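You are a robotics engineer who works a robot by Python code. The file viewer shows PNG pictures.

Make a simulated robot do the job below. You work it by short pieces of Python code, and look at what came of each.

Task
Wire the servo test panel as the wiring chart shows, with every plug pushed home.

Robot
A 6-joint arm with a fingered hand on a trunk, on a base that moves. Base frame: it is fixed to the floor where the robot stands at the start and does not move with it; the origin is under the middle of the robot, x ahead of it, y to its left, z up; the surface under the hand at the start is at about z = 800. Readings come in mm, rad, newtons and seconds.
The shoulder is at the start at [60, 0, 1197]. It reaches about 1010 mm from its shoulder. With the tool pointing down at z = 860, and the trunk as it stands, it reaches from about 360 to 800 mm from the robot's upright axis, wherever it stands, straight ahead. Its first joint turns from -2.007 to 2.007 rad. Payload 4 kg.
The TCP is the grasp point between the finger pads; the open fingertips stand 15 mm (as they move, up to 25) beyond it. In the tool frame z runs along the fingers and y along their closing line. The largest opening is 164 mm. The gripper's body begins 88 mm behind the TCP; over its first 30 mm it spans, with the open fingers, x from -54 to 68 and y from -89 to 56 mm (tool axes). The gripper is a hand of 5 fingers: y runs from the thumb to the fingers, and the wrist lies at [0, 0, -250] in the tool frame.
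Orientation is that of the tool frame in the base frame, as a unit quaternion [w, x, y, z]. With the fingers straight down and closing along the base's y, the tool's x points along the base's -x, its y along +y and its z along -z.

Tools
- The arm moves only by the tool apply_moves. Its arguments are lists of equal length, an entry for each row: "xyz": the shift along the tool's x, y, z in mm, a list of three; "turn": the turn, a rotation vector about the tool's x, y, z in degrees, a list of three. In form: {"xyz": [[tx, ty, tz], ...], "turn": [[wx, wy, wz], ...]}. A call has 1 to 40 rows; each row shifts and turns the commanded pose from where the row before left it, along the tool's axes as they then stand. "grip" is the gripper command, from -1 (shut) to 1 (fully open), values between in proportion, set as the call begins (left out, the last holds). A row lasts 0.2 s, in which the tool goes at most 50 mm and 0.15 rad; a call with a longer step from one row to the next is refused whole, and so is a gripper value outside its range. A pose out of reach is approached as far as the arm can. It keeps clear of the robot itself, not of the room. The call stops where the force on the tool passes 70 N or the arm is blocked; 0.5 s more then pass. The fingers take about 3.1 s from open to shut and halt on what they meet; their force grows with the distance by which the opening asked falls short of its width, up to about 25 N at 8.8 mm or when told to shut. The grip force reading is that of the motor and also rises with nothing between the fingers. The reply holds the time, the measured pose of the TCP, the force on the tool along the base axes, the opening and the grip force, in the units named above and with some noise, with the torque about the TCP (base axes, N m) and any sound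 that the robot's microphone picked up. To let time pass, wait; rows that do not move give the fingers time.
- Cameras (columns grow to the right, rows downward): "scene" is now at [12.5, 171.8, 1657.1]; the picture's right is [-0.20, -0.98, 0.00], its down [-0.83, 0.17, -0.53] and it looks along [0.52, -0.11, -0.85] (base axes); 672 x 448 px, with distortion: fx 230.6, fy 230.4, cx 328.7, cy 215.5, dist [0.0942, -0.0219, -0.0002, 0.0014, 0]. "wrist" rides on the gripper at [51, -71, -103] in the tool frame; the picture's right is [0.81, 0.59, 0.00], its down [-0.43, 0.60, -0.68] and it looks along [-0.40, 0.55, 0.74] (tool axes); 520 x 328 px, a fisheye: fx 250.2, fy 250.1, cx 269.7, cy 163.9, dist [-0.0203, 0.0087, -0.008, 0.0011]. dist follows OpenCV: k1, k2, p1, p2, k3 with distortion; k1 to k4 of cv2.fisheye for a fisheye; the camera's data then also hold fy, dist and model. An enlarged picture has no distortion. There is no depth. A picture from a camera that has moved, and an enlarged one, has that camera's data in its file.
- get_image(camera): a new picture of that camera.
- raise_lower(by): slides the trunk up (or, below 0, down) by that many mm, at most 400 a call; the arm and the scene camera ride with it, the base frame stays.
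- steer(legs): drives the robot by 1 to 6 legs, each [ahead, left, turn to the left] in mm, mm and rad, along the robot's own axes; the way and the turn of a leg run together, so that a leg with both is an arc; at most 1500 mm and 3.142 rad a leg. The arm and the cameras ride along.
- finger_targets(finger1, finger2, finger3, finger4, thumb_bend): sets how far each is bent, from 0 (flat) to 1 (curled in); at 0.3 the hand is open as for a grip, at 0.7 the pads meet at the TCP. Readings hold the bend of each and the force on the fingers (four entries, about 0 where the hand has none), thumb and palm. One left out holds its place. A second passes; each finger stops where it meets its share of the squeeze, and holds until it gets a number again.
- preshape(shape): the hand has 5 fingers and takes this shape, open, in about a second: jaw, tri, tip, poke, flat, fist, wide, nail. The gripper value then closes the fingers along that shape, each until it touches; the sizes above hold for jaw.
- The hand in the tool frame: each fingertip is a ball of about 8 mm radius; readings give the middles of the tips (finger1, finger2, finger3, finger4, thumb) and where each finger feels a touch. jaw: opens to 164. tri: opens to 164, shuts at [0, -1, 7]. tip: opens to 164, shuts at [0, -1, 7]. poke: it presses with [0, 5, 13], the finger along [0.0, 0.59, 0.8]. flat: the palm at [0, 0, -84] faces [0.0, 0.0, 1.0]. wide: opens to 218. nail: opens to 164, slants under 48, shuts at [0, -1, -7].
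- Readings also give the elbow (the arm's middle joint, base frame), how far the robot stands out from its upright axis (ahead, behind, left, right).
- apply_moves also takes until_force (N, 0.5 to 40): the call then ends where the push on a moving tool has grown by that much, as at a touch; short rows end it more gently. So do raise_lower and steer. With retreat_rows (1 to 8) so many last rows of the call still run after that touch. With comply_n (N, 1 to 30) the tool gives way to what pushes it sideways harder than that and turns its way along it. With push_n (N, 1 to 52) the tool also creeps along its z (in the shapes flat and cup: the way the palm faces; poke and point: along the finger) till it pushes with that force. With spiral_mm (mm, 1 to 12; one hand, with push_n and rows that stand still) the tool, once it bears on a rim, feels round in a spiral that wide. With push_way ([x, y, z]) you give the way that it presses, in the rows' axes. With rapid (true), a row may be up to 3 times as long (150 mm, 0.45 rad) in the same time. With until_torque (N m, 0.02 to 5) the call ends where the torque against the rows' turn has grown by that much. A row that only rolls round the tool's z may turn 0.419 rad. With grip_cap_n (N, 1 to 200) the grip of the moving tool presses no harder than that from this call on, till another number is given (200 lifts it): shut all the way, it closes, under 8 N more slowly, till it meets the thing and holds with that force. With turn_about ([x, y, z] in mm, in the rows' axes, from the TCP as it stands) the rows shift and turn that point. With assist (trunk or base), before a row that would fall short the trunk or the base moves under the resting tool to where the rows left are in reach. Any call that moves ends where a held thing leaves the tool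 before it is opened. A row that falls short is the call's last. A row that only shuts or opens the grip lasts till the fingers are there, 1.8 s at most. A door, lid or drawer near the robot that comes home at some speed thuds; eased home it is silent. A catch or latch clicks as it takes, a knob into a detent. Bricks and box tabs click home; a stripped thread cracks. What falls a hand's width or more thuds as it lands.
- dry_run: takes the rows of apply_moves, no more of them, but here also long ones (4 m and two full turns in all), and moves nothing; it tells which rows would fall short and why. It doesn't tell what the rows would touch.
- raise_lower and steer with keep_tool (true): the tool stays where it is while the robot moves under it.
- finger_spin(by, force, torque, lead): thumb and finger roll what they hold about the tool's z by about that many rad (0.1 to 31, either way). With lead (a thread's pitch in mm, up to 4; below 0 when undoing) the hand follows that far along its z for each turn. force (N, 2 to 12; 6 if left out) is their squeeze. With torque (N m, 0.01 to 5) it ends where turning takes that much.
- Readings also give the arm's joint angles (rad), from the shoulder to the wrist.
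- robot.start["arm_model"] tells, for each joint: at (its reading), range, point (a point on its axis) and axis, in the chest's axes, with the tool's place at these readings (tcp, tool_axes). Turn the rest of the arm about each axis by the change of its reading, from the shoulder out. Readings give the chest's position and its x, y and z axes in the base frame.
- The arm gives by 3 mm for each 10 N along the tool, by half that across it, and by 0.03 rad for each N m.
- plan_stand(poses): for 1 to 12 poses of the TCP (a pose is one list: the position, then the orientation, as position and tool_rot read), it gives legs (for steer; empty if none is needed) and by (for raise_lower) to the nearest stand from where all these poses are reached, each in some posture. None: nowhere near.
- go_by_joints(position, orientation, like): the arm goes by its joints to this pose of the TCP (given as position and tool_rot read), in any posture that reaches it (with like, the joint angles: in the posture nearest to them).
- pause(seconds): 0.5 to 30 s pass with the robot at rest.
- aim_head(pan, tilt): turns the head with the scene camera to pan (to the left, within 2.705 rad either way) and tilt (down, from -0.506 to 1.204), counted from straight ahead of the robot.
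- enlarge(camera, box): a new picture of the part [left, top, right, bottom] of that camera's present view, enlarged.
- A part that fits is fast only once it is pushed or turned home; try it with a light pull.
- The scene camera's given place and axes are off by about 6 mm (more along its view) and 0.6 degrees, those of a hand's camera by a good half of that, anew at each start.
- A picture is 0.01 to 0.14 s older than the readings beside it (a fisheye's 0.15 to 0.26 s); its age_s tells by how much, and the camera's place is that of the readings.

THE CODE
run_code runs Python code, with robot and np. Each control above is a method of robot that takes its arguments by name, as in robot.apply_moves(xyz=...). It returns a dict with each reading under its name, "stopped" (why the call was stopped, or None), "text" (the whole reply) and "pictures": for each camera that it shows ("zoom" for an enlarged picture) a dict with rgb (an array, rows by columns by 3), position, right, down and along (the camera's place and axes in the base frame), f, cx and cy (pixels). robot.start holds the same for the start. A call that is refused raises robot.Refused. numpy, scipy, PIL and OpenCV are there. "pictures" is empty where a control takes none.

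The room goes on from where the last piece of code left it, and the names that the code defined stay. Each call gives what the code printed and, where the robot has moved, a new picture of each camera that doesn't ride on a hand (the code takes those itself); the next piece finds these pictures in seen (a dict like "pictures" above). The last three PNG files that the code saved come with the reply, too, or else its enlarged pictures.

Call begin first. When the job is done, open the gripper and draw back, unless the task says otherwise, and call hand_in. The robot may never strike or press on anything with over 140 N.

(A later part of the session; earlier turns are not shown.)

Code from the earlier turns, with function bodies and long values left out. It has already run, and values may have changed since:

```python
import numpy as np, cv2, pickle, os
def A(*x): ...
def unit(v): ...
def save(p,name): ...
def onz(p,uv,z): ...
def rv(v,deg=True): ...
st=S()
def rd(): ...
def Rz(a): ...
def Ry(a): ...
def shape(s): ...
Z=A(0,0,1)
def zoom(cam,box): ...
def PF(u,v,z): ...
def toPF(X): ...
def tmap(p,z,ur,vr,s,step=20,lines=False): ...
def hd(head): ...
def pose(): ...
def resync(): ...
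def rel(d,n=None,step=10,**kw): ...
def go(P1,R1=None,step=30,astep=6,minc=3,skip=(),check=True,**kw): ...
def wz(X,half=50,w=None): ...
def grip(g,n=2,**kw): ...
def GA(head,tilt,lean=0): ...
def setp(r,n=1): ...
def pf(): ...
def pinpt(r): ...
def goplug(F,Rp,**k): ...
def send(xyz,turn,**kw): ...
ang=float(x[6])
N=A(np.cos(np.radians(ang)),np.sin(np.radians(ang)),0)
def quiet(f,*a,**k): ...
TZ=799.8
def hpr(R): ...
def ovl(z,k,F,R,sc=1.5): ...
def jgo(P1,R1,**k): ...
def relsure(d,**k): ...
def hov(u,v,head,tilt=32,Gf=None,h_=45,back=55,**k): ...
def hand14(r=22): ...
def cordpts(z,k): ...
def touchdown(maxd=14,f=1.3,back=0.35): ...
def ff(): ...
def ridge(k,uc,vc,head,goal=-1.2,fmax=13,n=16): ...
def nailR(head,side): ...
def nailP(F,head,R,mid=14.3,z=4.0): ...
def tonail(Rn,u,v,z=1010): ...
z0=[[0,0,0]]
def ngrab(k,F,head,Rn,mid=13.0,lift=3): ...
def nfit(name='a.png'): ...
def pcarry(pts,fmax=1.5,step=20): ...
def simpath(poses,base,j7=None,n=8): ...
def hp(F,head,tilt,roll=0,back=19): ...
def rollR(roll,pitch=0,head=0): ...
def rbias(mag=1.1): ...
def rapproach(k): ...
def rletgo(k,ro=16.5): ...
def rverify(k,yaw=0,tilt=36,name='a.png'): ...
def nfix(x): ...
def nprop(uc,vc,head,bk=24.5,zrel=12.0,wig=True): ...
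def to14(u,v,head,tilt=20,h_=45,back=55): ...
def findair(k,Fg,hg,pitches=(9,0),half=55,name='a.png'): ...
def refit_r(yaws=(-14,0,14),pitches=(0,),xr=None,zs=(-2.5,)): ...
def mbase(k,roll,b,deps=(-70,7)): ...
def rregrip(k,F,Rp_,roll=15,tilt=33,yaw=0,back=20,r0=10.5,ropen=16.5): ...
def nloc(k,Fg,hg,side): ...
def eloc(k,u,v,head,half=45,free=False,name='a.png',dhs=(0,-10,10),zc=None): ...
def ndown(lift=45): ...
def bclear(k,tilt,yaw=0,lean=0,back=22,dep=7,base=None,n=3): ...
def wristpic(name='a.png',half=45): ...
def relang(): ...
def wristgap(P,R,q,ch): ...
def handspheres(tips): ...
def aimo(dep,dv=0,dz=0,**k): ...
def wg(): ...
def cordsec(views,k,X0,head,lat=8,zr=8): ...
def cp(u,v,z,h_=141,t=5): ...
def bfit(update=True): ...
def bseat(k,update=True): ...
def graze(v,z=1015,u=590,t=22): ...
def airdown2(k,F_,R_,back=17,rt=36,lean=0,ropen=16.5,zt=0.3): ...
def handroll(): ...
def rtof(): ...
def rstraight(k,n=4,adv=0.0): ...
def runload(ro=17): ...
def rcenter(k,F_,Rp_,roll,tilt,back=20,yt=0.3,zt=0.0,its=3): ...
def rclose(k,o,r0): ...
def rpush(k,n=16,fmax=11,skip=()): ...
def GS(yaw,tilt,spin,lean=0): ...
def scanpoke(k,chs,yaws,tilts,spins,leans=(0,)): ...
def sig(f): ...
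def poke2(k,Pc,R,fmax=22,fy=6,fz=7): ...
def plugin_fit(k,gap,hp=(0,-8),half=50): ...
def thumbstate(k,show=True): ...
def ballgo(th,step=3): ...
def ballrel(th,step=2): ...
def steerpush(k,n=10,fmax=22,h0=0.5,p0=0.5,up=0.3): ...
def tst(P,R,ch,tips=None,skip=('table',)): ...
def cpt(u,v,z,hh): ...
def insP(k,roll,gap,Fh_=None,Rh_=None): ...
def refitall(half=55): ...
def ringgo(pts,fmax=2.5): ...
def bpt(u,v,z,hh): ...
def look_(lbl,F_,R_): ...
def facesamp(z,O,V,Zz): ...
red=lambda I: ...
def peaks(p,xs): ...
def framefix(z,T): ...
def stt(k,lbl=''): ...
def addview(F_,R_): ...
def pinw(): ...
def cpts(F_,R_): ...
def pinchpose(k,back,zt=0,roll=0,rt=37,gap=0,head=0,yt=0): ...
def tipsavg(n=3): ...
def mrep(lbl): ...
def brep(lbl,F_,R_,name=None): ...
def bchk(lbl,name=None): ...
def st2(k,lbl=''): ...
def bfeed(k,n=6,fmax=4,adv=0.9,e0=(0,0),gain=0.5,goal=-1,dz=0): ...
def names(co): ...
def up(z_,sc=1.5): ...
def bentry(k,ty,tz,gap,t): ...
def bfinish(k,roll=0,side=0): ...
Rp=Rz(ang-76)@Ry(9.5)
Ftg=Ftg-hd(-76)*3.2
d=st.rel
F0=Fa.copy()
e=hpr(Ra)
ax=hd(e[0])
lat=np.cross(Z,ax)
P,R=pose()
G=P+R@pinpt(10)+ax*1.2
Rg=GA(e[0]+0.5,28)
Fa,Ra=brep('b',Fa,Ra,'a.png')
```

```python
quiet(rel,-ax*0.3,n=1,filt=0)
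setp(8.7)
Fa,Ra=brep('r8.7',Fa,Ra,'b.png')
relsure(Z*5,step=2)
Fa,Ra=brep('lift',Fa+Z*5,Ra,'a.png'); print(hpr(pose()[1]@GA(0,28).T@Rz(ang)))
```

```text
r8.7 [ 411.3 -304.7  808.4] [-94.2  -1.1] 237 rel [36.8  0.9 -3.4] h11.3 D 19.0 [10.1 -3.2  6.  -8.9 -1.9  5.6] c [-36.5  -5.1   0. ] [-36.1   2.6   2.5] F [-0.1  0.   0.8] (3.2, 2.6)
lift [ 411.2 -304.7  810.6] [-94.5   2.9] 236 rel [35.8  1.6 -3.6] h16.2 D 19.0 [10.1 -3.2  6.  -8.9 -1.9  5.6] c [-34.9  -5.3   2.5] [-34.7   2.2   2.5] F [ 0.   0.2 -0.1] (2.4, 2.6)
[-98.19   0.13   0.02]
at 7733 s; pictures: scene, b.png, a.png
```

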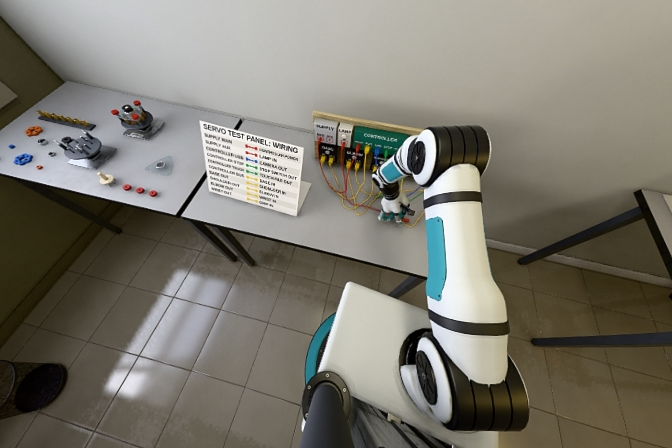

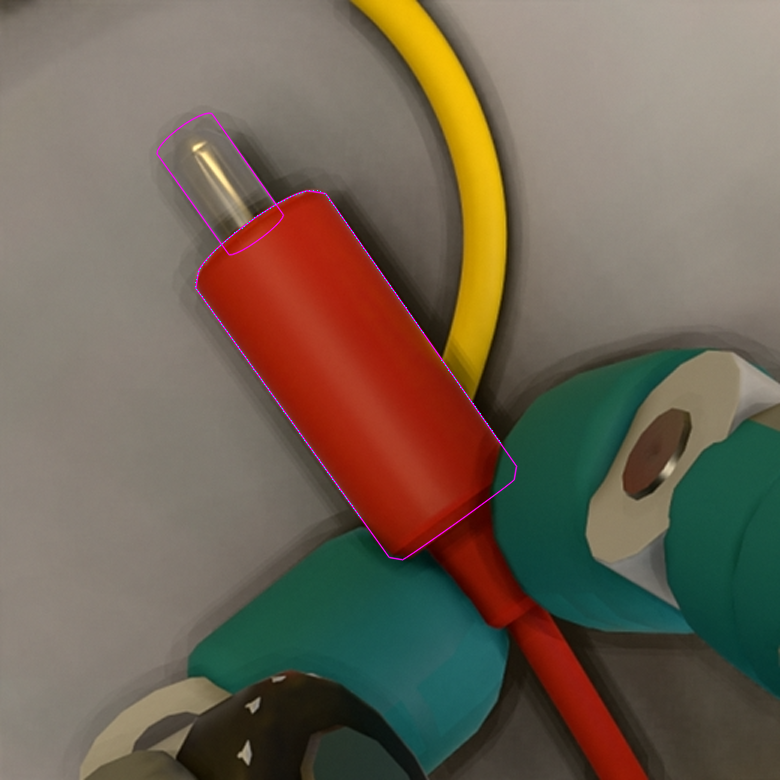

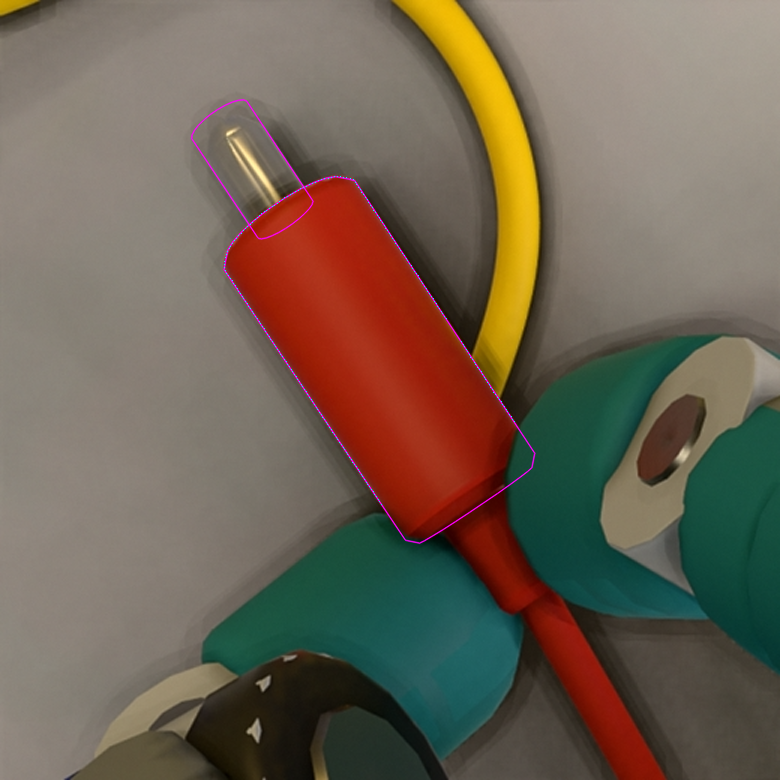

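```python
P,R=pose(); Fa2=Fa+unit(Fa-st.z['position'])*(-1.2); st.Fh=R.T@(Fa2-P); st.Rh=R.T@Ra
z=st.z; pts,_=cordpts(z,'Y'); C=np.array([toPF(onz(z,p,802)) for p in pts])
sel=C[(C[:,1]>-305)&(C[:,0]<470)]; print(np.round(sel[np.argsort(sel[:,0])][::max(1,len(sel)//12),:2],1).tolist())
Rp=Rz(ang-98)@Ry(7); Ftg=PF(416.0,-306.0,806.6)
quiet(goplug,Ftg+Z*4.5,Rp,step=2,astep=1.5,check=False)
Fa,Ra=brep('over',Ftg+Z*4.5,Rp,'b.png')
z=st.z; pts,_=cordpts(z,'Y'); Rf=Rz(ang+hpr(Ra)[0])
C=np.array([Rf.T@(onz(z,p,802)-Fa) for p in pts]); sel=C[(C[:,0]<-5)&(C[:,1]>-20)&(C[:,1]<35)]
print(np.round(sel[np.argsort(sel[:,1])][::max(1,len(sel)//10),:2],1).tolist())
```

```text
[[393.0, -304.9], [393.2, -303.4], [393.6, -301.8], [394.0, -300.6], [394.5, -298.9], [395.7, -296.5], [397.2, -293.9], [397.5, -293.6], [397.7, -293.5], [399.0, -292.0], [399.3, -291.6], [402.4, -288.9], [404.1, -287.8], [405.8, -286.7]]
over [ 416.8 -306.4  810.2] [-97.6   6.7] 234 rel [35.7  0.9 -2.8] h17.4 D 19.0 [10.1 -3.2  6.  -8.9 -1.9  5.6] c [-35.3  -4.6   1.9] [-34.5   2.8   2.1] F [0.3 0.1 0.1] (2.5, 2.5)
[[-12.2, -19.6], [-12.9, -18.9], [-13.9, -18.2], [-15.8, -16.3], [-17.5, -14.4], [-18.7, -12.8], [-19.5, -11.7], [-20.2, -10.6], [-20.9, -9.6], [-21.6, -8.5], [-22.4, -7.3], [-23.1, -5.5]]
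at 7736 s; pictures: scene, b.png
```

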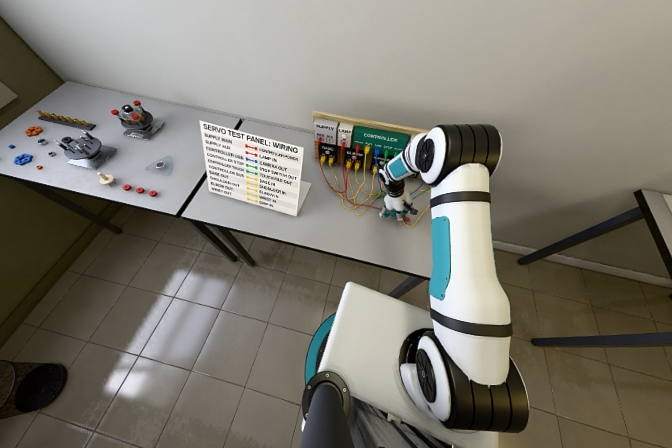

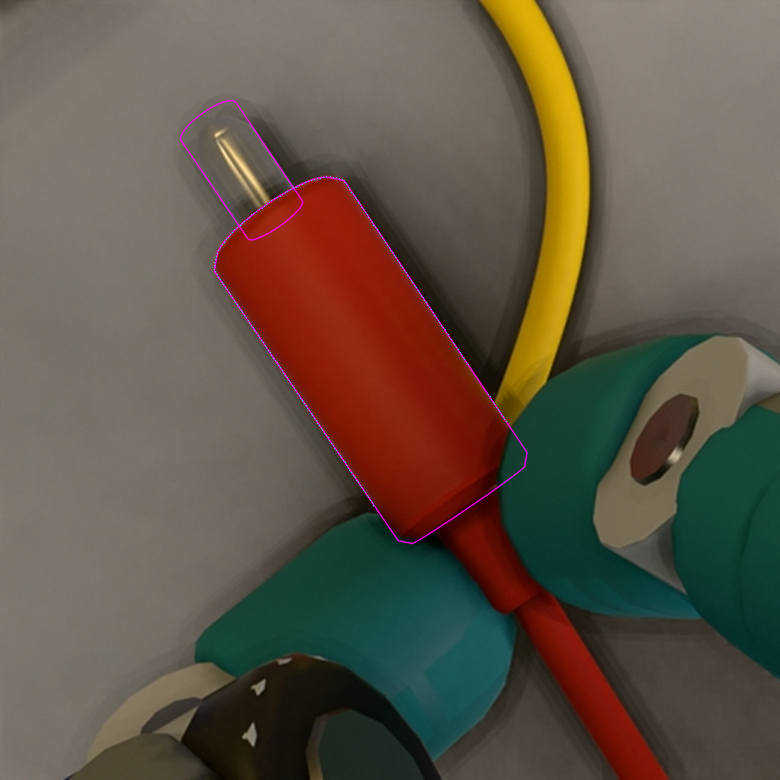

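```python
Ftg=Ftg-hd(-98)*1.9
quiet(goplug,Ftg+Z*4,Rp,step=2,check=False); quiet(goplug,Ftg,Rp,step=1.5,check=False)
setp(13.0); rd()
Fa,Ra=brep('open',Ftg,Rp)
e=hpr(Ra); d=st.rel; ax=hd(e[0]); lat=np.cross(Z,ax)
P,R=pose(); G=P+R@pinpt(10)+lat*(d[1]-0.6)+ax*(d[0]-35.0); G[2]+=max(d[2]+0.7,-2.6)
Rg=rv(ax*2)@GA(e[0],27)
quiet(go,G-Rg@pinpt(10),Rg,step=1,astep=1,check=False,filt=0)
Fa,Ra=brep('a',Fa,Ra); Fa,Ra=brep('b',Fa,Ra,'a.png')
```

```text
open [ 417.3 -303.7  804.8] [-100.     7.5] 253 rel [33.5  2.5 -4. ] h13.3 D 27.1 [ 13.4  -4.2   7.4 -13.7  -3.6   6.3] c [nan nan nan] [nan nan nan] F [-0.2  0.2  0.1] (0.1, 0.0)
a [ 417.6 -303.6  805.6] [-100.1    7.4] 252 rel [34.4 -0.3 -0.8] h11.0 D 26.4 [ 12.8  -4.7   6.6 -13.6  -5.1   6.8] c [nan nan nan] [nan nan nan] F [-0.2  0.2  0.6] (0.0, 0.0)
b [ 417.7 -303.7  805.5] [-100.1    7.5] 252 rel [34.3 -0.2 -0.7] h10.8 D 26.6 [ 13.   -4.7   7.1 -13.6  -5.1   6.8] c [nan nan nan] [nan nan nan] F [0.1 0.  0.7] (0.2, 0.0)
at 7743 s; pictures: scene, a.png
```

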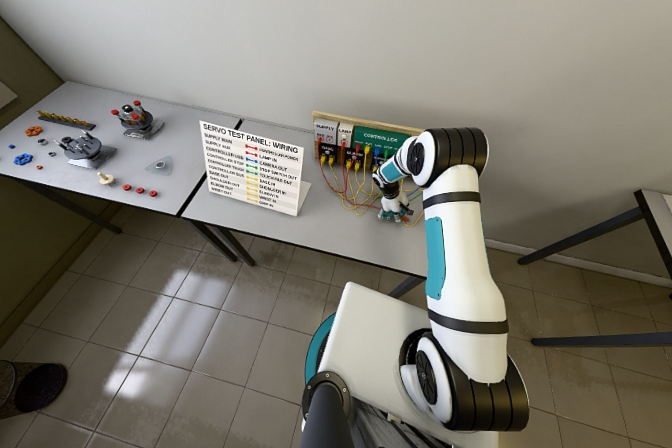

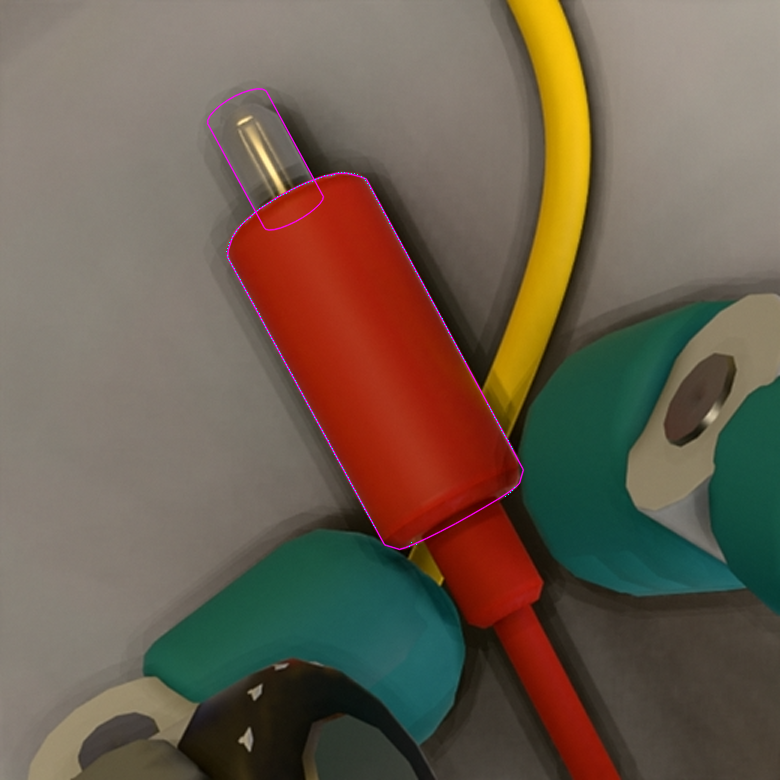

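```python
quiet(rel,-lat*0.5+Z*0.3,n=1,filt=0)
setp(10.9); setp(8.7)
Fa,Ra=brep('r8.7',Fa,Ra,'b.png')
relsure(Z*5,step=2)
Fa,Ra=brep('lift',Fa+Z*5,Ra,'a.png'); print(hpr(pose()[1]@GA(0,27).T@Rz(ang)))
```

```text
r8.7 [ 421.1 -302.6  804.7] [-93.    6.8] 231 rel [35.3  0.6 -2.6] h11.6 D 19.3 [10.4 -3.2  6.3 -8.8 -1.5  5.8] c [-35.7  -6.5  -3.7] [-34.1   2.8   3.2] F [-0.1 -0.5  3. ] (3.4, 2.2)
lift [ 423.7 -301.9  807.7] [-89.    9.5] 219 rel [34.1  1.2 -1.3] h14.8 D 19.7 [10.4 -3.2  6.3 -9.2 -1.6  5.8] c [-35.5  -4.3  -0.4] [-33.9   2.3   1.6] F [-0.1  0.  -0.1] (1.7, 1.8)
[-99.9   -0.09   2.07]
at 7749 s; pictures: scene, b.png, a.png
```

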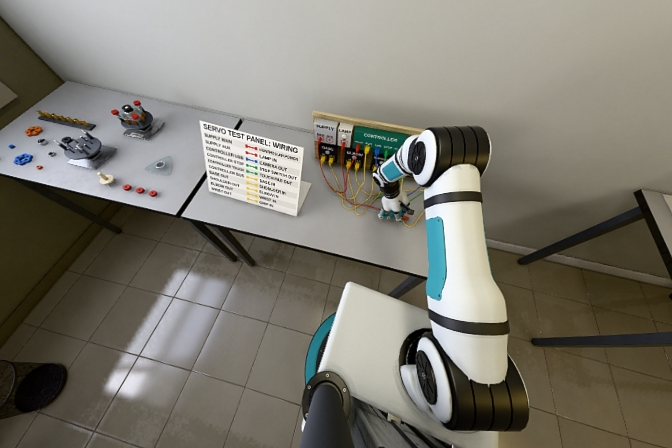

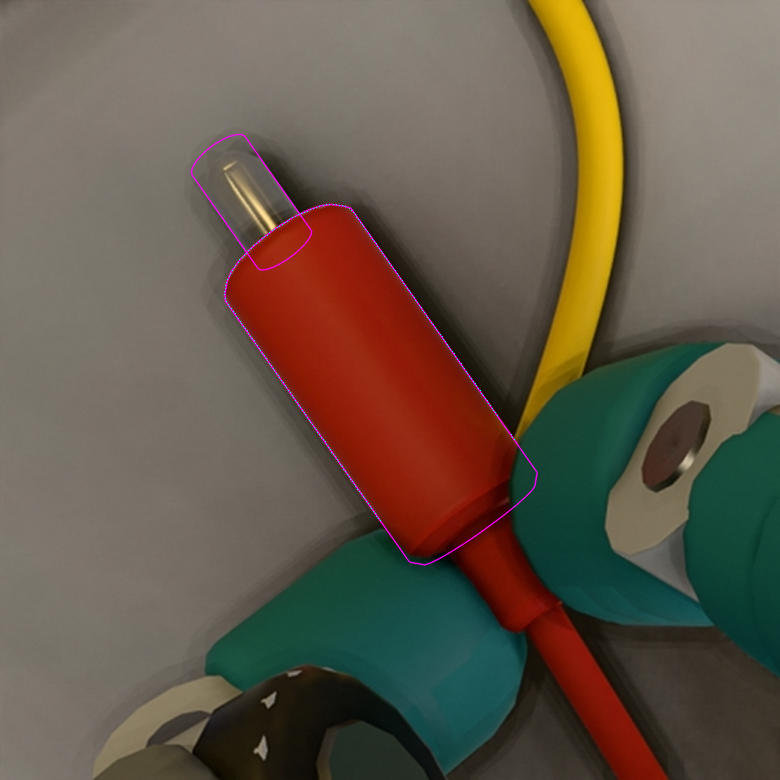

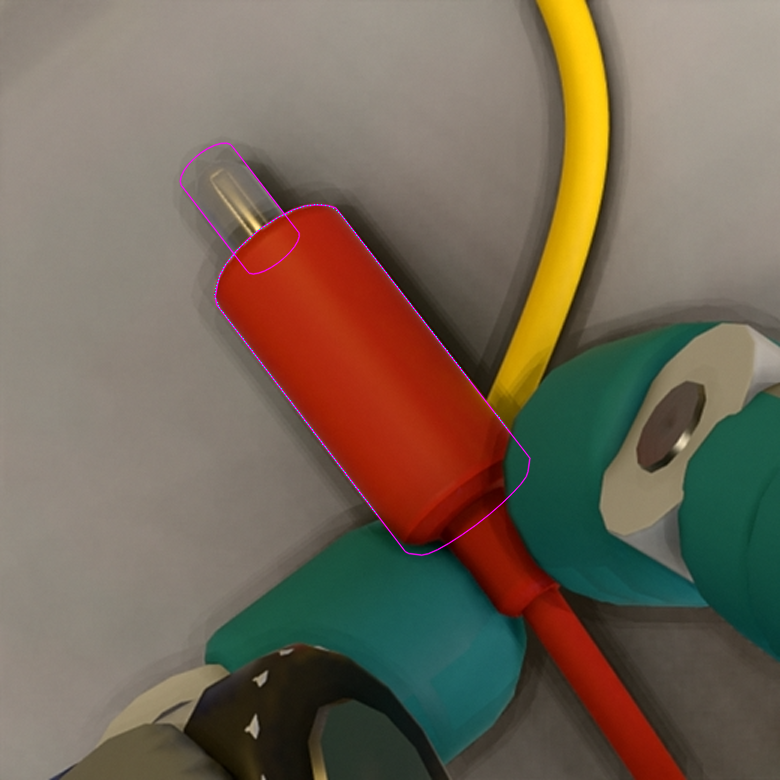

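```python
relsure(Z*10,step=4)
Fa,Ra=brep('up',Fa+Z*10,Ra,'a.png')
P,R=pose(); st.Fh=R.T@(Fa-P); st.Rh=R.T@Ra
def dnavg(n=8):
    o=tipsavg(n); v1=o[6:9]-o[0:3]; v4=o[9:12]-o[3:6]
    print('dn',np.round([0.53*v[1]+0.85*v[2] for v in (v1,v4)],2),np.round(v1,1),np.round(v4,1),pf())
dnavg()
print(st.Rh[:,0])
for rl in (0,8,16,24):
    print(rl,[tst(*insP('AUX',rl,g),st.r['chest position']) for g in (-10,0,15,60)])
```

```text
up [ 423.9 -301.9  817.5] [-88.7   9.3] 230 rel [35.4  1.2 -1.6] h25.0 D 19.7 [10.4 -3.2  6.3 -9.2 -1.6  5.8] c [-36.7  -4.3  -0.3] [-35.    2.2   1.7] F [-0.  -0.1  0.1] (1.7, 1.7)
dn [ 1.76 -0.15] [-6.5  2.   0.8] [ 6.3 -0.4  0.1] (1.6, 1.7)
[-0.18 -0.79  0.59]
0 [(0.78, [-0.7, 0.6, -1.8], (4.7, 'plugMAIN', 'f4l1')), (0.79, [-0.8, 0.6, -1.7], (5.0, 'plugMAIN', 'f4l1')), (0.81, [-0.8, 0.6, -1.7], (13.3, 'plugMAIN', 'f4l1')), (0.84, [-0.9, 0.6, -1.5], (3.2, 'chart', 'palm'))]
8 [(0.94, [-0.7, 0.5, -1.7], (8.2, 'plugMAIN', 'f4l1')), (0.95, [-0.7, 0.5, -1.7], (8.4, 'plugMAIN', 'f4l1')), (0.96, [-0.8, 0.4, -1.6], (15.6, 'plugMAIN', 'f4l1')), (1.0, [-0.9, 0.4, -1.4], (9.4, 'chart', 'f3l0'))]
16 [(1.1, [-0.6, 0.3, -1.7], (11.0, 'plugLAMP', 'f1l1')), (1.11, [-0.7, 0.3, -1.7], (12.0, 'plugMAIN', 'f4l1')), (1.13, [-0.7, 0.3, -1.6], (18.3, 'plugMAIN', 'f4l1')), (1.05, [-1.0, 0.3, -1.3], (12.1, 'chart', 'f3l0'))]
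24 [(1.13, [-0.4, 0.2, -1.9], (7.3, 'plugLAMP', 'f1l1')), (1.21, [-0.5, 0.1, -1.8], (15.5, 'plugLAMP', 'f1l1')), (1.15, [-0.7, 0.1, -1.6], (21.2, 'plugMAIN', 'f4l1')), (0.99, [-1.4, 0.1, -0.9], (13.6, 'chart', 'f3l0'))]
at 7755 s; pictures: scene, a.png
```

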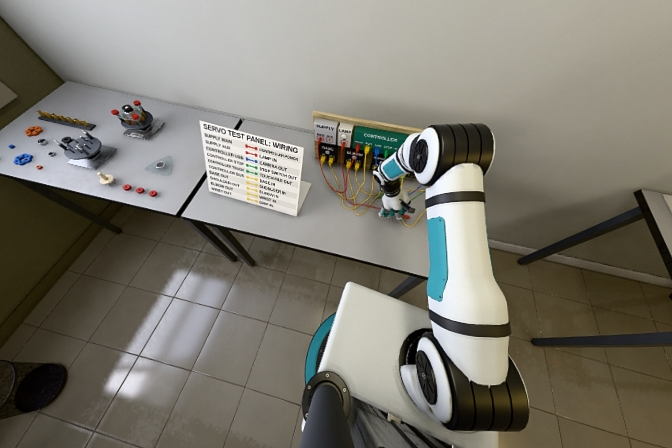

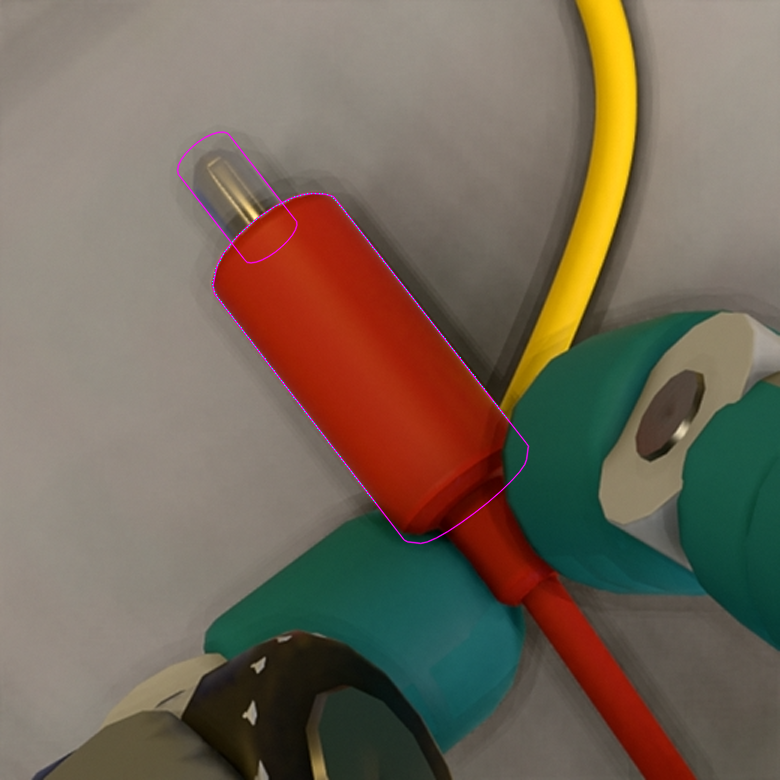

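```python
def dnavg(n=6):
    o=tipsavg(n); a=st.Rh[:,0]; dn_=unit(np.cross(A(1,0,0),a)); dn_=dn_*np.sign(dn_[2])
    v=[o[6:9]-o[0:3],o[9:12]-o[3:6]]; r_=[float(x@dn_) for x in v]
    yaw=-np.degrees(np.arcsin(a[0])); rt=np.degrees(np.arctan2(a[2],-a[1]))
    print('dn',np.round(r_,2),'yaw %.1f rt %.1f'%(yaw,rt),pf()); return np.mean(r_),yaw
def store(Fa,Ra,b=0):
    P,R=pose(); F2=Fa+unit(Fa-st.z['position'])*(-b); st.Fh=R.T@(F2-P); st.Rh=R.T@Ra
def regrip(Fa,Ra,tilt=24,yo=0.9,hy=0):
    store(Fa,Ra,1.0)
    Rp=Rz(ang-98)@Ry(7); Ftg=PF(416.5,-303.8,806.6)
    quiet(goplug,Ftg+Z*5,Rp,step=2.5,astep=2,check=False); quiet(goplug,Ftg,Rp,step=1.5,check=False)
    setp(13.0); rd()
    Fa,Ra=brep('open',Ftg,Rp)
    e=hpr(Ra)
    if not(4.5<e[1]<11): return Fa,Ra,False
    for it in range(2):
        e=hpr(Ra); d=st.rel; ax=hd(e[0]); lat=np.cross(Z,ax)
        P,R=pose(); g=1 if it==0 else 0.6
        G=P+R@pinpt(10)+g*(lat*(d[1]-yo)+ax*(d[0]-34.5)+Z*max(d[2]+0.7,-2.6))
        Rg=rv(ax*1.5)@GA(e[0]+hy,tilt)
        quiet(go,G-Rg@pinpt(10),Rg,step=1,astep=1,check=False,filt=0)
        Fa,Ra=brep('c%d'%it,Fa,Ra)
    setp(11.0); setp(9.5)
    Fa,Ra=brep('touch',Fa,Ra)
    if min(pf())<0.5: setp(8.9); Fa,Ra=brep('touch2',Fa,Ra)
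    relsure(Z*3,step=1.5); Fa,Ra=brep('lift',Fa+Z*2,Ra)
    if min(pf())<0.3: return Fa,Ra,False
    return Fa,Ra,True
Fa,Ra,ok=regrip(Fa,Ra)
if ok:
    setp(8.4); relsure(Z*4,step=2); Fa,Ra=brep('firm',Fa+Z*4,Ra); store(Fa,Ra); dnavg()
save(ovl(st.z,'R',Fa,Ra),'a.png')
```

```text
open [ 415.6 -303.   805.4] [-99.7   7. ] 226 rel [32.2 -0.3 -4.2] h13.7 D 27.8 [ 13.9  -3.9   7.2 -13.9  -3.9   5.8] c [nan nan nan] [nan nan nan] F [-0.1 -0.2  0. ] (0.0, 0.0)
c0 [ 415.7 -303.   805. ] [-99.5   7.4] 260 rel [33.8  2.  -1.8] h11.3 D 26.5 [ 13.9  -3.9   7.2 -12.6  -5.2   6.5] c [nan nan nan] [nan nan nan] F [-0.1 -0.3  1. ] (0.1, 0.1)
c1 [ 416.5 -303.4  804.7] [-99.2   7.5] 258 rel [33.7  1.9 -2. ] h11.3 D 25.8 [ 13.2  -4.6   6.6 -12.6  -5.2   6.5] c [nan nan nan] [nan nan nan] F [ 0.3 -0.5  2.4] (0.0, 0.0)
touch [ 420.7 -303.4  803.2] [-89.9   7.1] 232 rel [34.6  1.  -3. ] h10.7 D 20.4 [10.9 -5.2  7.3 -9.3 -2.3  6.9] c [-34.7  -4.7   3.3] [-34.    2.3   3.4] F [ 1.4 -1.8  5.4] (1.2, 1.1)
lift [ 427.4 -301.3  804.8] [-78.9   9. ] 229 rel [35.1  0.8 -0.7] h11.3 D 20.6 [11.1 -6.   7.9 -8.2  0.9  6. ] c [-36.   -3.5   1.4] [-35.6   2.9   0.9] F [ 0.2 -0.5  1.2] (0.9, 0.9)
firm [ 420.9 -303.5  805.1] [-93.1  -0.1] 245 rel [ 35.6   1.8 -10.7] h15.9 D 20.5 [ 10.2  -2.9   7.3 -10.3  -1.8   7.7] c [nan nan nan] [nan nan nan] F [-0.1 -0.1  0. ] (0.1, 0.1)
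dn [nan nan] yaw 6.4 rt 24.0 (0.0, 0.0)
at 7777 s; pictures: scene, a.png
```

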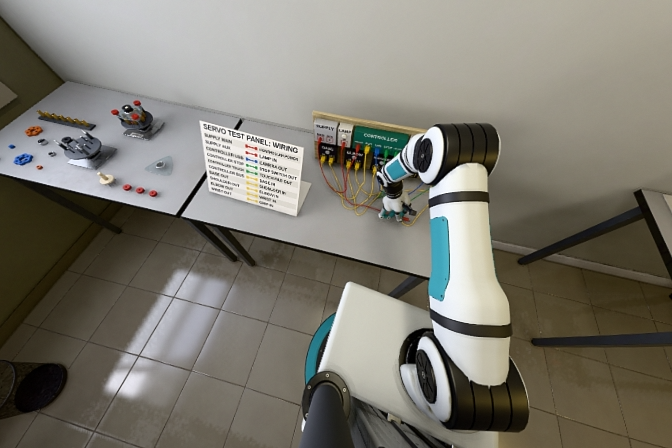

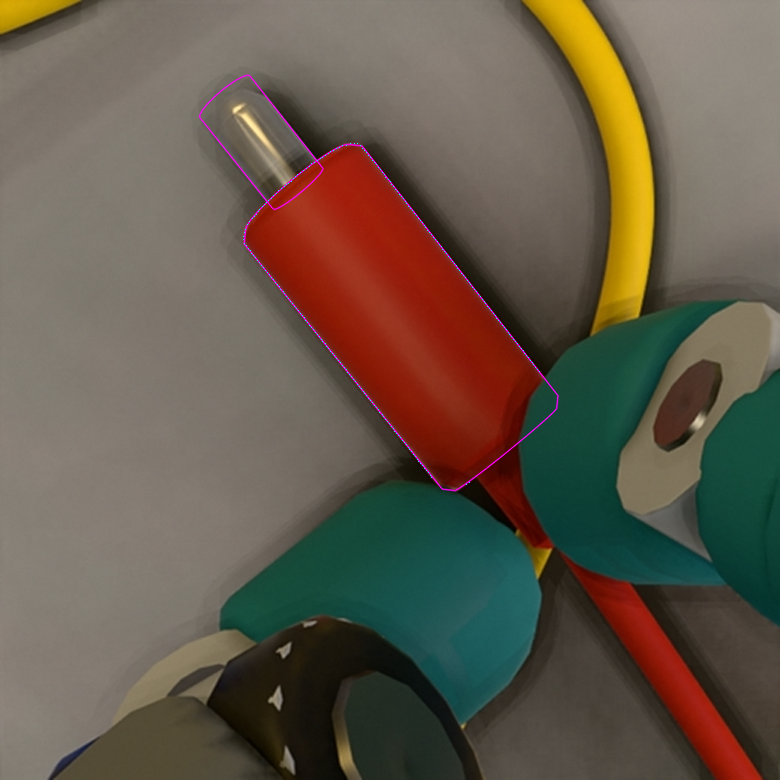

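```python
setp(13); relsure(Z*6,step=3); rd(); resync()
e=hpr(Ra); ax=hd(-96); lat=np.cross(Z,ax)
Rg=GA(-96,20); G=Fa-Ra[:,0]*38; G[2]=TZ+14.8
setp(10.8)
quiet(go,G+Z*6-Rg@pinpt(10),Rg,step=2,astep=2,check=False); quiet(go,G-Rg@pinpt(10),Rg,step=2,check=False,until_force=1.5)
Fa,Ra=brep('behind',Fa,Ra); F0=Fa.copy()
for i in range(7):
    quiet(rel,ax*4+lat*np.clip((st.rel[1]-0.5)*0.6,-1.5,1.5)-(Z*0.7 if i>=3 else 0*Z),n=3,filt=0)
    Fa,Ra=brep(i,Fa+ax*(4 if i else 0),Ra,'a.png')
    if (Fa-F0)@ax>19 or np.linalg.norm(st.o[12:])>3: break
relsure(Z*40-ax*10,step=8); rd()
z=wz(PF(420,-320,802),70); save(tmap(z,803,(370,470),(-380,-260),7,10),'b.png')
```

```text
behind [ 420.7 -303.2  805.3] [-93.6  -0.4] 276 rel [ 36.1   0.7 -11. ] h16.3 D 22.7 [ 11.6  -3.9   6.5 -11.1  -4.9   6. ] c [nan nan nan] [nan nan nan] F [-0.1 -0.   0.3] (0.0, 0.1)
0 [ 419.8 -302.5  805.2] [-94.    0.2] 256 rel [ 31.3  -0.2 -11.2] h16.6 D 22.7 [ 11.6  -3.9   6.5 -11.1  -4.9   6. ] c [nan nan nan] [nan nan nan] F [-0. -0.  0.] (0.1, 0.1)
1 [ 419.5 -305.7  804.3] [-94.2   3. ] 169 rel [ 31.3  -0.7 -10.2] h16.4 D 22.6 [ 11.4  -3.3   6.7 -11.1  -4.9   6. ] c [nan nan nan] [nan nan nan] F [-0.1  0.3  0.1] (0.0, 0.1)
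2 [ 418.9 -309.7  804.7] [-94.1   3.1] 145 rel [32.1  0.8 -7.7] h14.4 D 22.9 [ 11.4  -3.3   6.7 -11.5  -4.1   7.2] c [nan nan nan] [nan nan nan] F [-0.1 -0.   0.4] (0.2, 0.3)
3 [ 418.  -313.6  804.2] [-95.3   2.5] 139 rel [31.6 -0.8 -9. ] h14.7 D 22.9 [ 11.4  -3.3   6.7 -11.5  -4.1   7.2] c [nan nan nan] [nan nan nan] F [-0.1 -0.1 -0. ] (0.0, 0.2)
4 [ 416.6 -317.5  804.1] [-95.8   3. ] 119 rel [31.7  0.7 -7.3] h13.2 D 23.8 [ 12.3  -3.3   6.8 -11.5  -3.8   7.2] c [nan nan nan] [nan nan nan] F [ 0.3 -0.2  0.4] (0.1, 0.1)
5 [ 415.5 -321.4  804.4] [-96.5   1.9] 114 rel [30.2 -1.3 -8. ] h13.5 D 24.4 [ 12.   -4.    6.8 -12.4  -4.6   6.8] c [nan nan nan] [-30.9   6.1   4. ] F [-0.1 -0.2  0.7] (0.5, 0.3)
6 [ 414.7 -324.6  804.7] [-98.2   1.2] 103 rel [32.3  0.6 -8.1] h13.6 D 23.5 [ 12.   -4.1   6.6 -11.6  -3.4   6.6] c [nan nan nan] [nan nan nan] F [-0.2  0.3  0.4] (0.2, 0.2)
at 7801 s; pictures: scene, a.png, b.png
```

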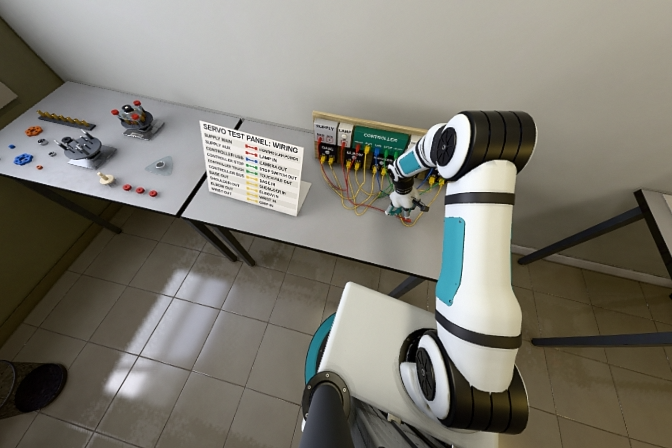

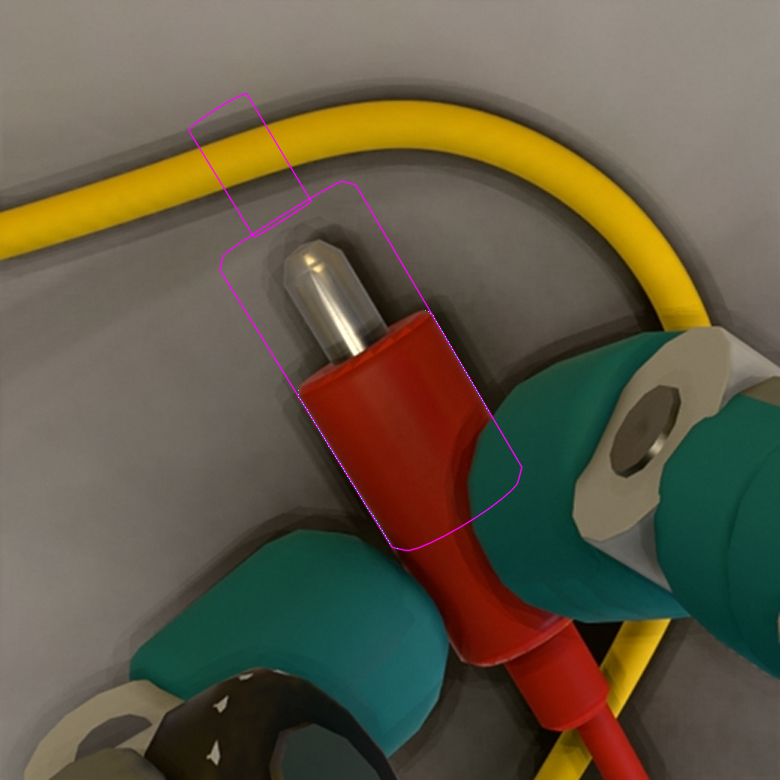

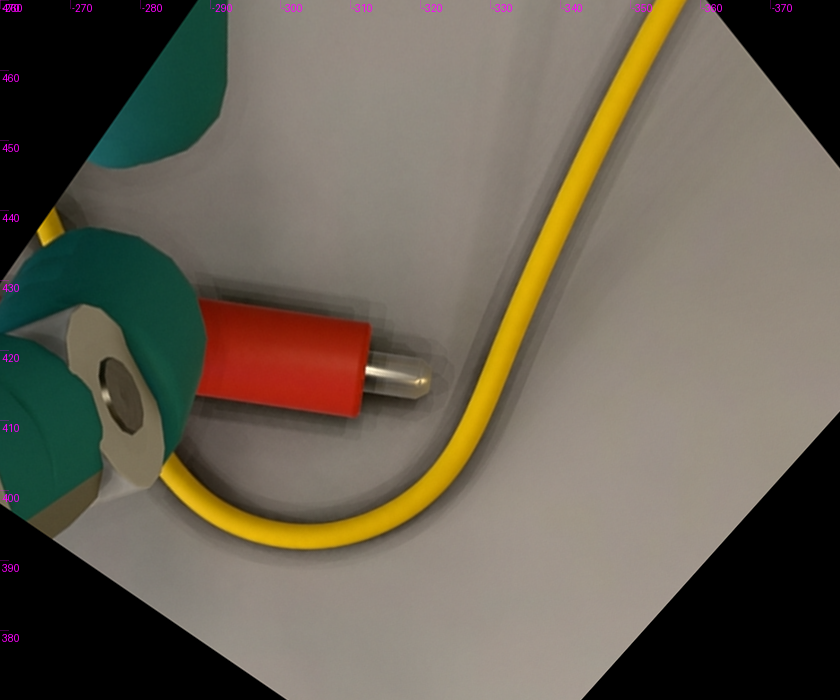

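```python
send(z0,z0,grip_cap_n=200)
Fg=PF(418,-311,806.3); hg=-97; Rn=nailR(hg,1)
quiet(jgo,nailP(Fg,hg,Rn)+Z*120,Rn); shape('nail'); grip(-0.73)
F1,h1,n_=nloc('R',Fg,hg,1)
if n_>150:
    Rn=nailR(h1,1)
    ok=ngrab('R',F1+N*0.8,h1,Rn,mid=11)
    st.Rh=nailR(h1,1).T@Rz(ang+h1); print(ok); nfit(); st.Rh=nailR(h1,1).T@Rz(ang+h1)
    z=wz(PF(425,-335,802),70); save(tmap(z,802,(380,470),(-380,-280),7,10),'c.png')
    pts,_=cordpts(z,'Y'); C=np.array([toPF(onz(z,p,802)) for p in pts])
    sel=C[(C[:,1]<-315)&(C[:,0]<470)]; print(np.round(sel[np.argsort(sel[:,0])][::max(1,len(sel)//12),:2],1).tolist())
```

```text
nloc [ 415.4 -312.5  806.3] [-98.5  -0.6] 263 0.017
nail None [np.float64(10.4), np.float64(7.2), np.float64(8.1), np.float64(11.8), np.float64(7.8)] 9.0 [0.0, 3.4, 3.2, 0.1, 6.0, 0.0] [None, [7.4, 6.0, -7.0], [-7.3, 5.9, -6.1], None, [0.0, -7.3, -7.0]]
True
nfit [-11.3  -1.3  -4.8] [-98.8  -0.3] 86 0.01
[[417.0, -337.9], [424.0, -339.6], [426.2, -340.8], [428.0, -341.7], [443.7, -350.1], [446.0, -351.3], [448.9, -353.0], [450.4, -353.9], [453.0, -355.4], [456.2, -357.6], [460.1, -360.7], [463.5, -363.0], [465.6, -364.6], [469.2, -366.3]]
at 7818 s; pictures: scene, b.png, a.png, c.png
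```

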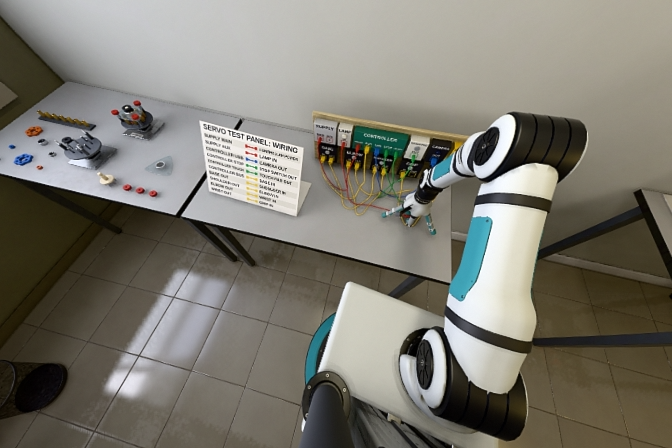

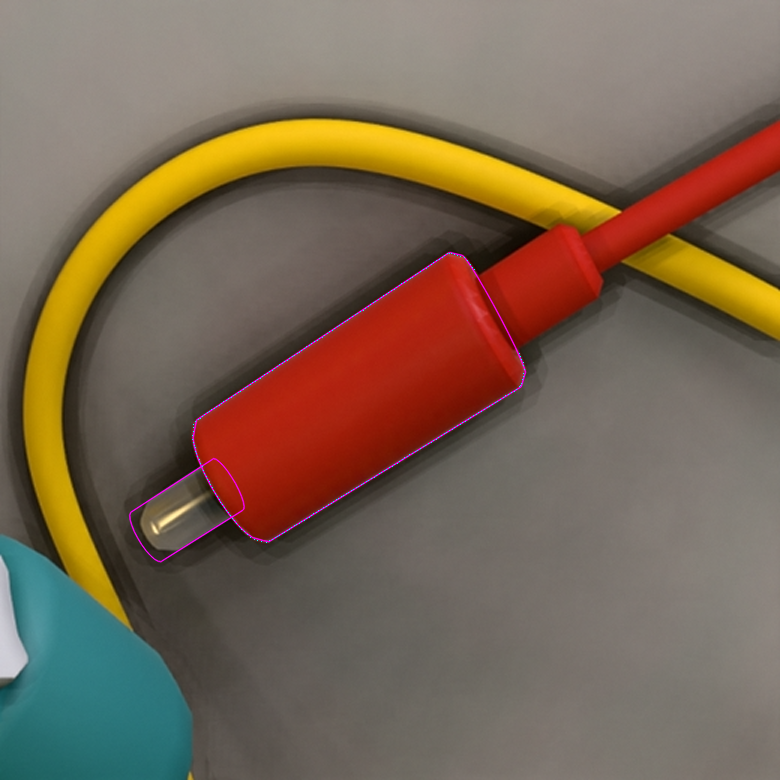

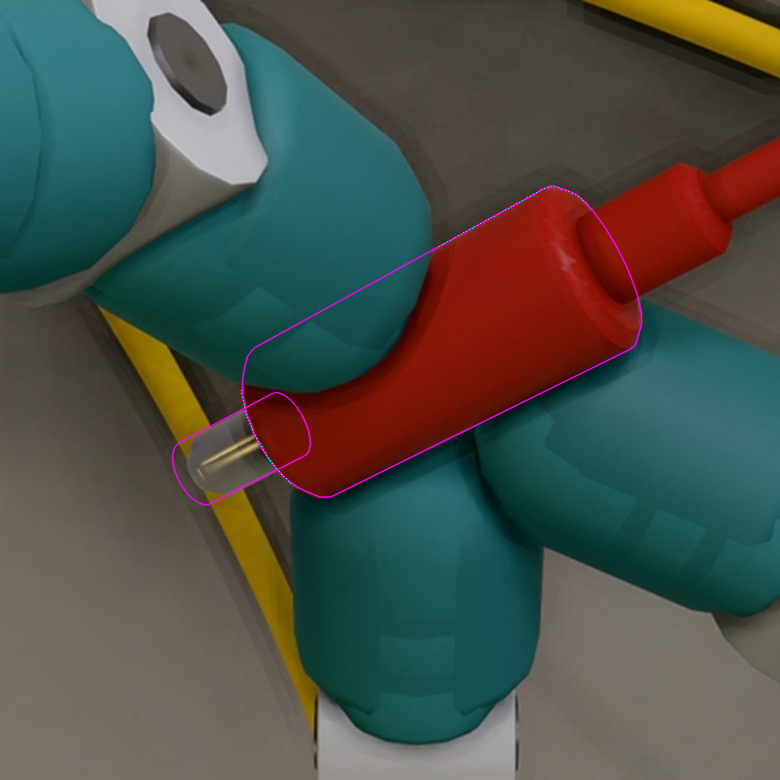

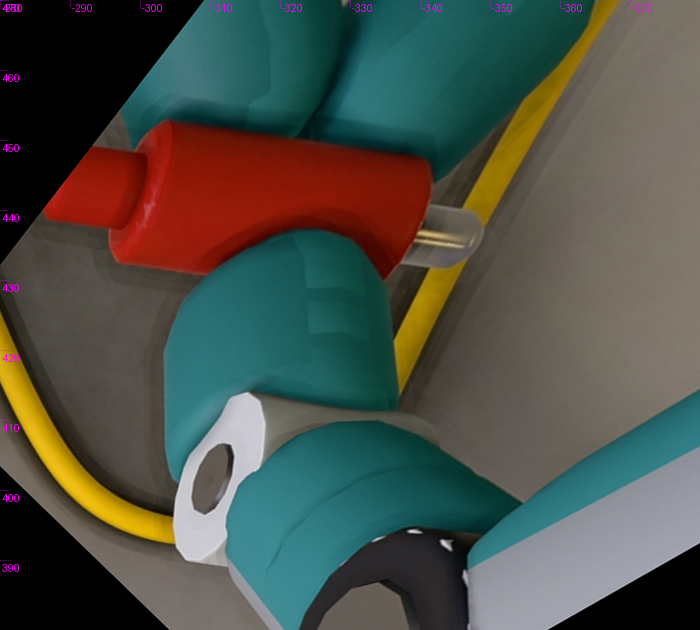

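```python
pcarry([(418,-358,832,-105)],step=10)
z=zoom('scene',[315,150,440,250]); save(z['rgb'],'b.png')
F0=nprop(424,-339.3,-105,bk=22,zrel=12.0,wig=False)
quiet(rel,Z*70-N*20,step=20)
hand14(13.5); send(z0,z0,grip_cap_n=13)
hov(419,-356,-105,tilt=27,h_=24,back=52)
F1,R1=findair('R',PF(418,-360,807),-105,pitches=(7,0))
z=wz(F1-R1[:,0]*28,55)
pts,_=cordpts(z,'Y'); Rf=Rz(ang+hpr(R1)[0])
C=np.array([Rf.T@(onz(z,p,802)-F1) for p in pts]); sel=C[(C[:,0]<-5)&(C[:,1]>-30)&(C[:,1]<30)]
print(np.round(sel[np.argsort(sel[:,1])][::max(1,len(sel)//14),:2],1).tolist())
```

```text
(418, -358, 832, -105)  [-0.2 -0.3 -0.1] [3.3, 3.2, 6.0] [0.5 0.2]
None [ 418.1 -360.7  811.4] [0.01, -0.06, 0.99] [0.3, 3.3, 3.3, 0.6, 5.9, 0.0]
air [ 421.6 -350.4  808. ] [-103.2    0.3] 242 0.022
[[-24.4, -30.0], [-23.1, -28.4], [-22.3, -27.1], [-20.2, -22.7], [-19.3, -20.0], [-18.7, -16.8], [-18.3, -13.1], [-18.0, -9.5], [-16.0, 12.6], [-15.6, 15.3], [-15.2, 17.9], [-14.6, 21.0], [-14.2, 23.4], [-13.5, 27.4]]
at 7843 s; pictures: scene, b.png, a.png
```

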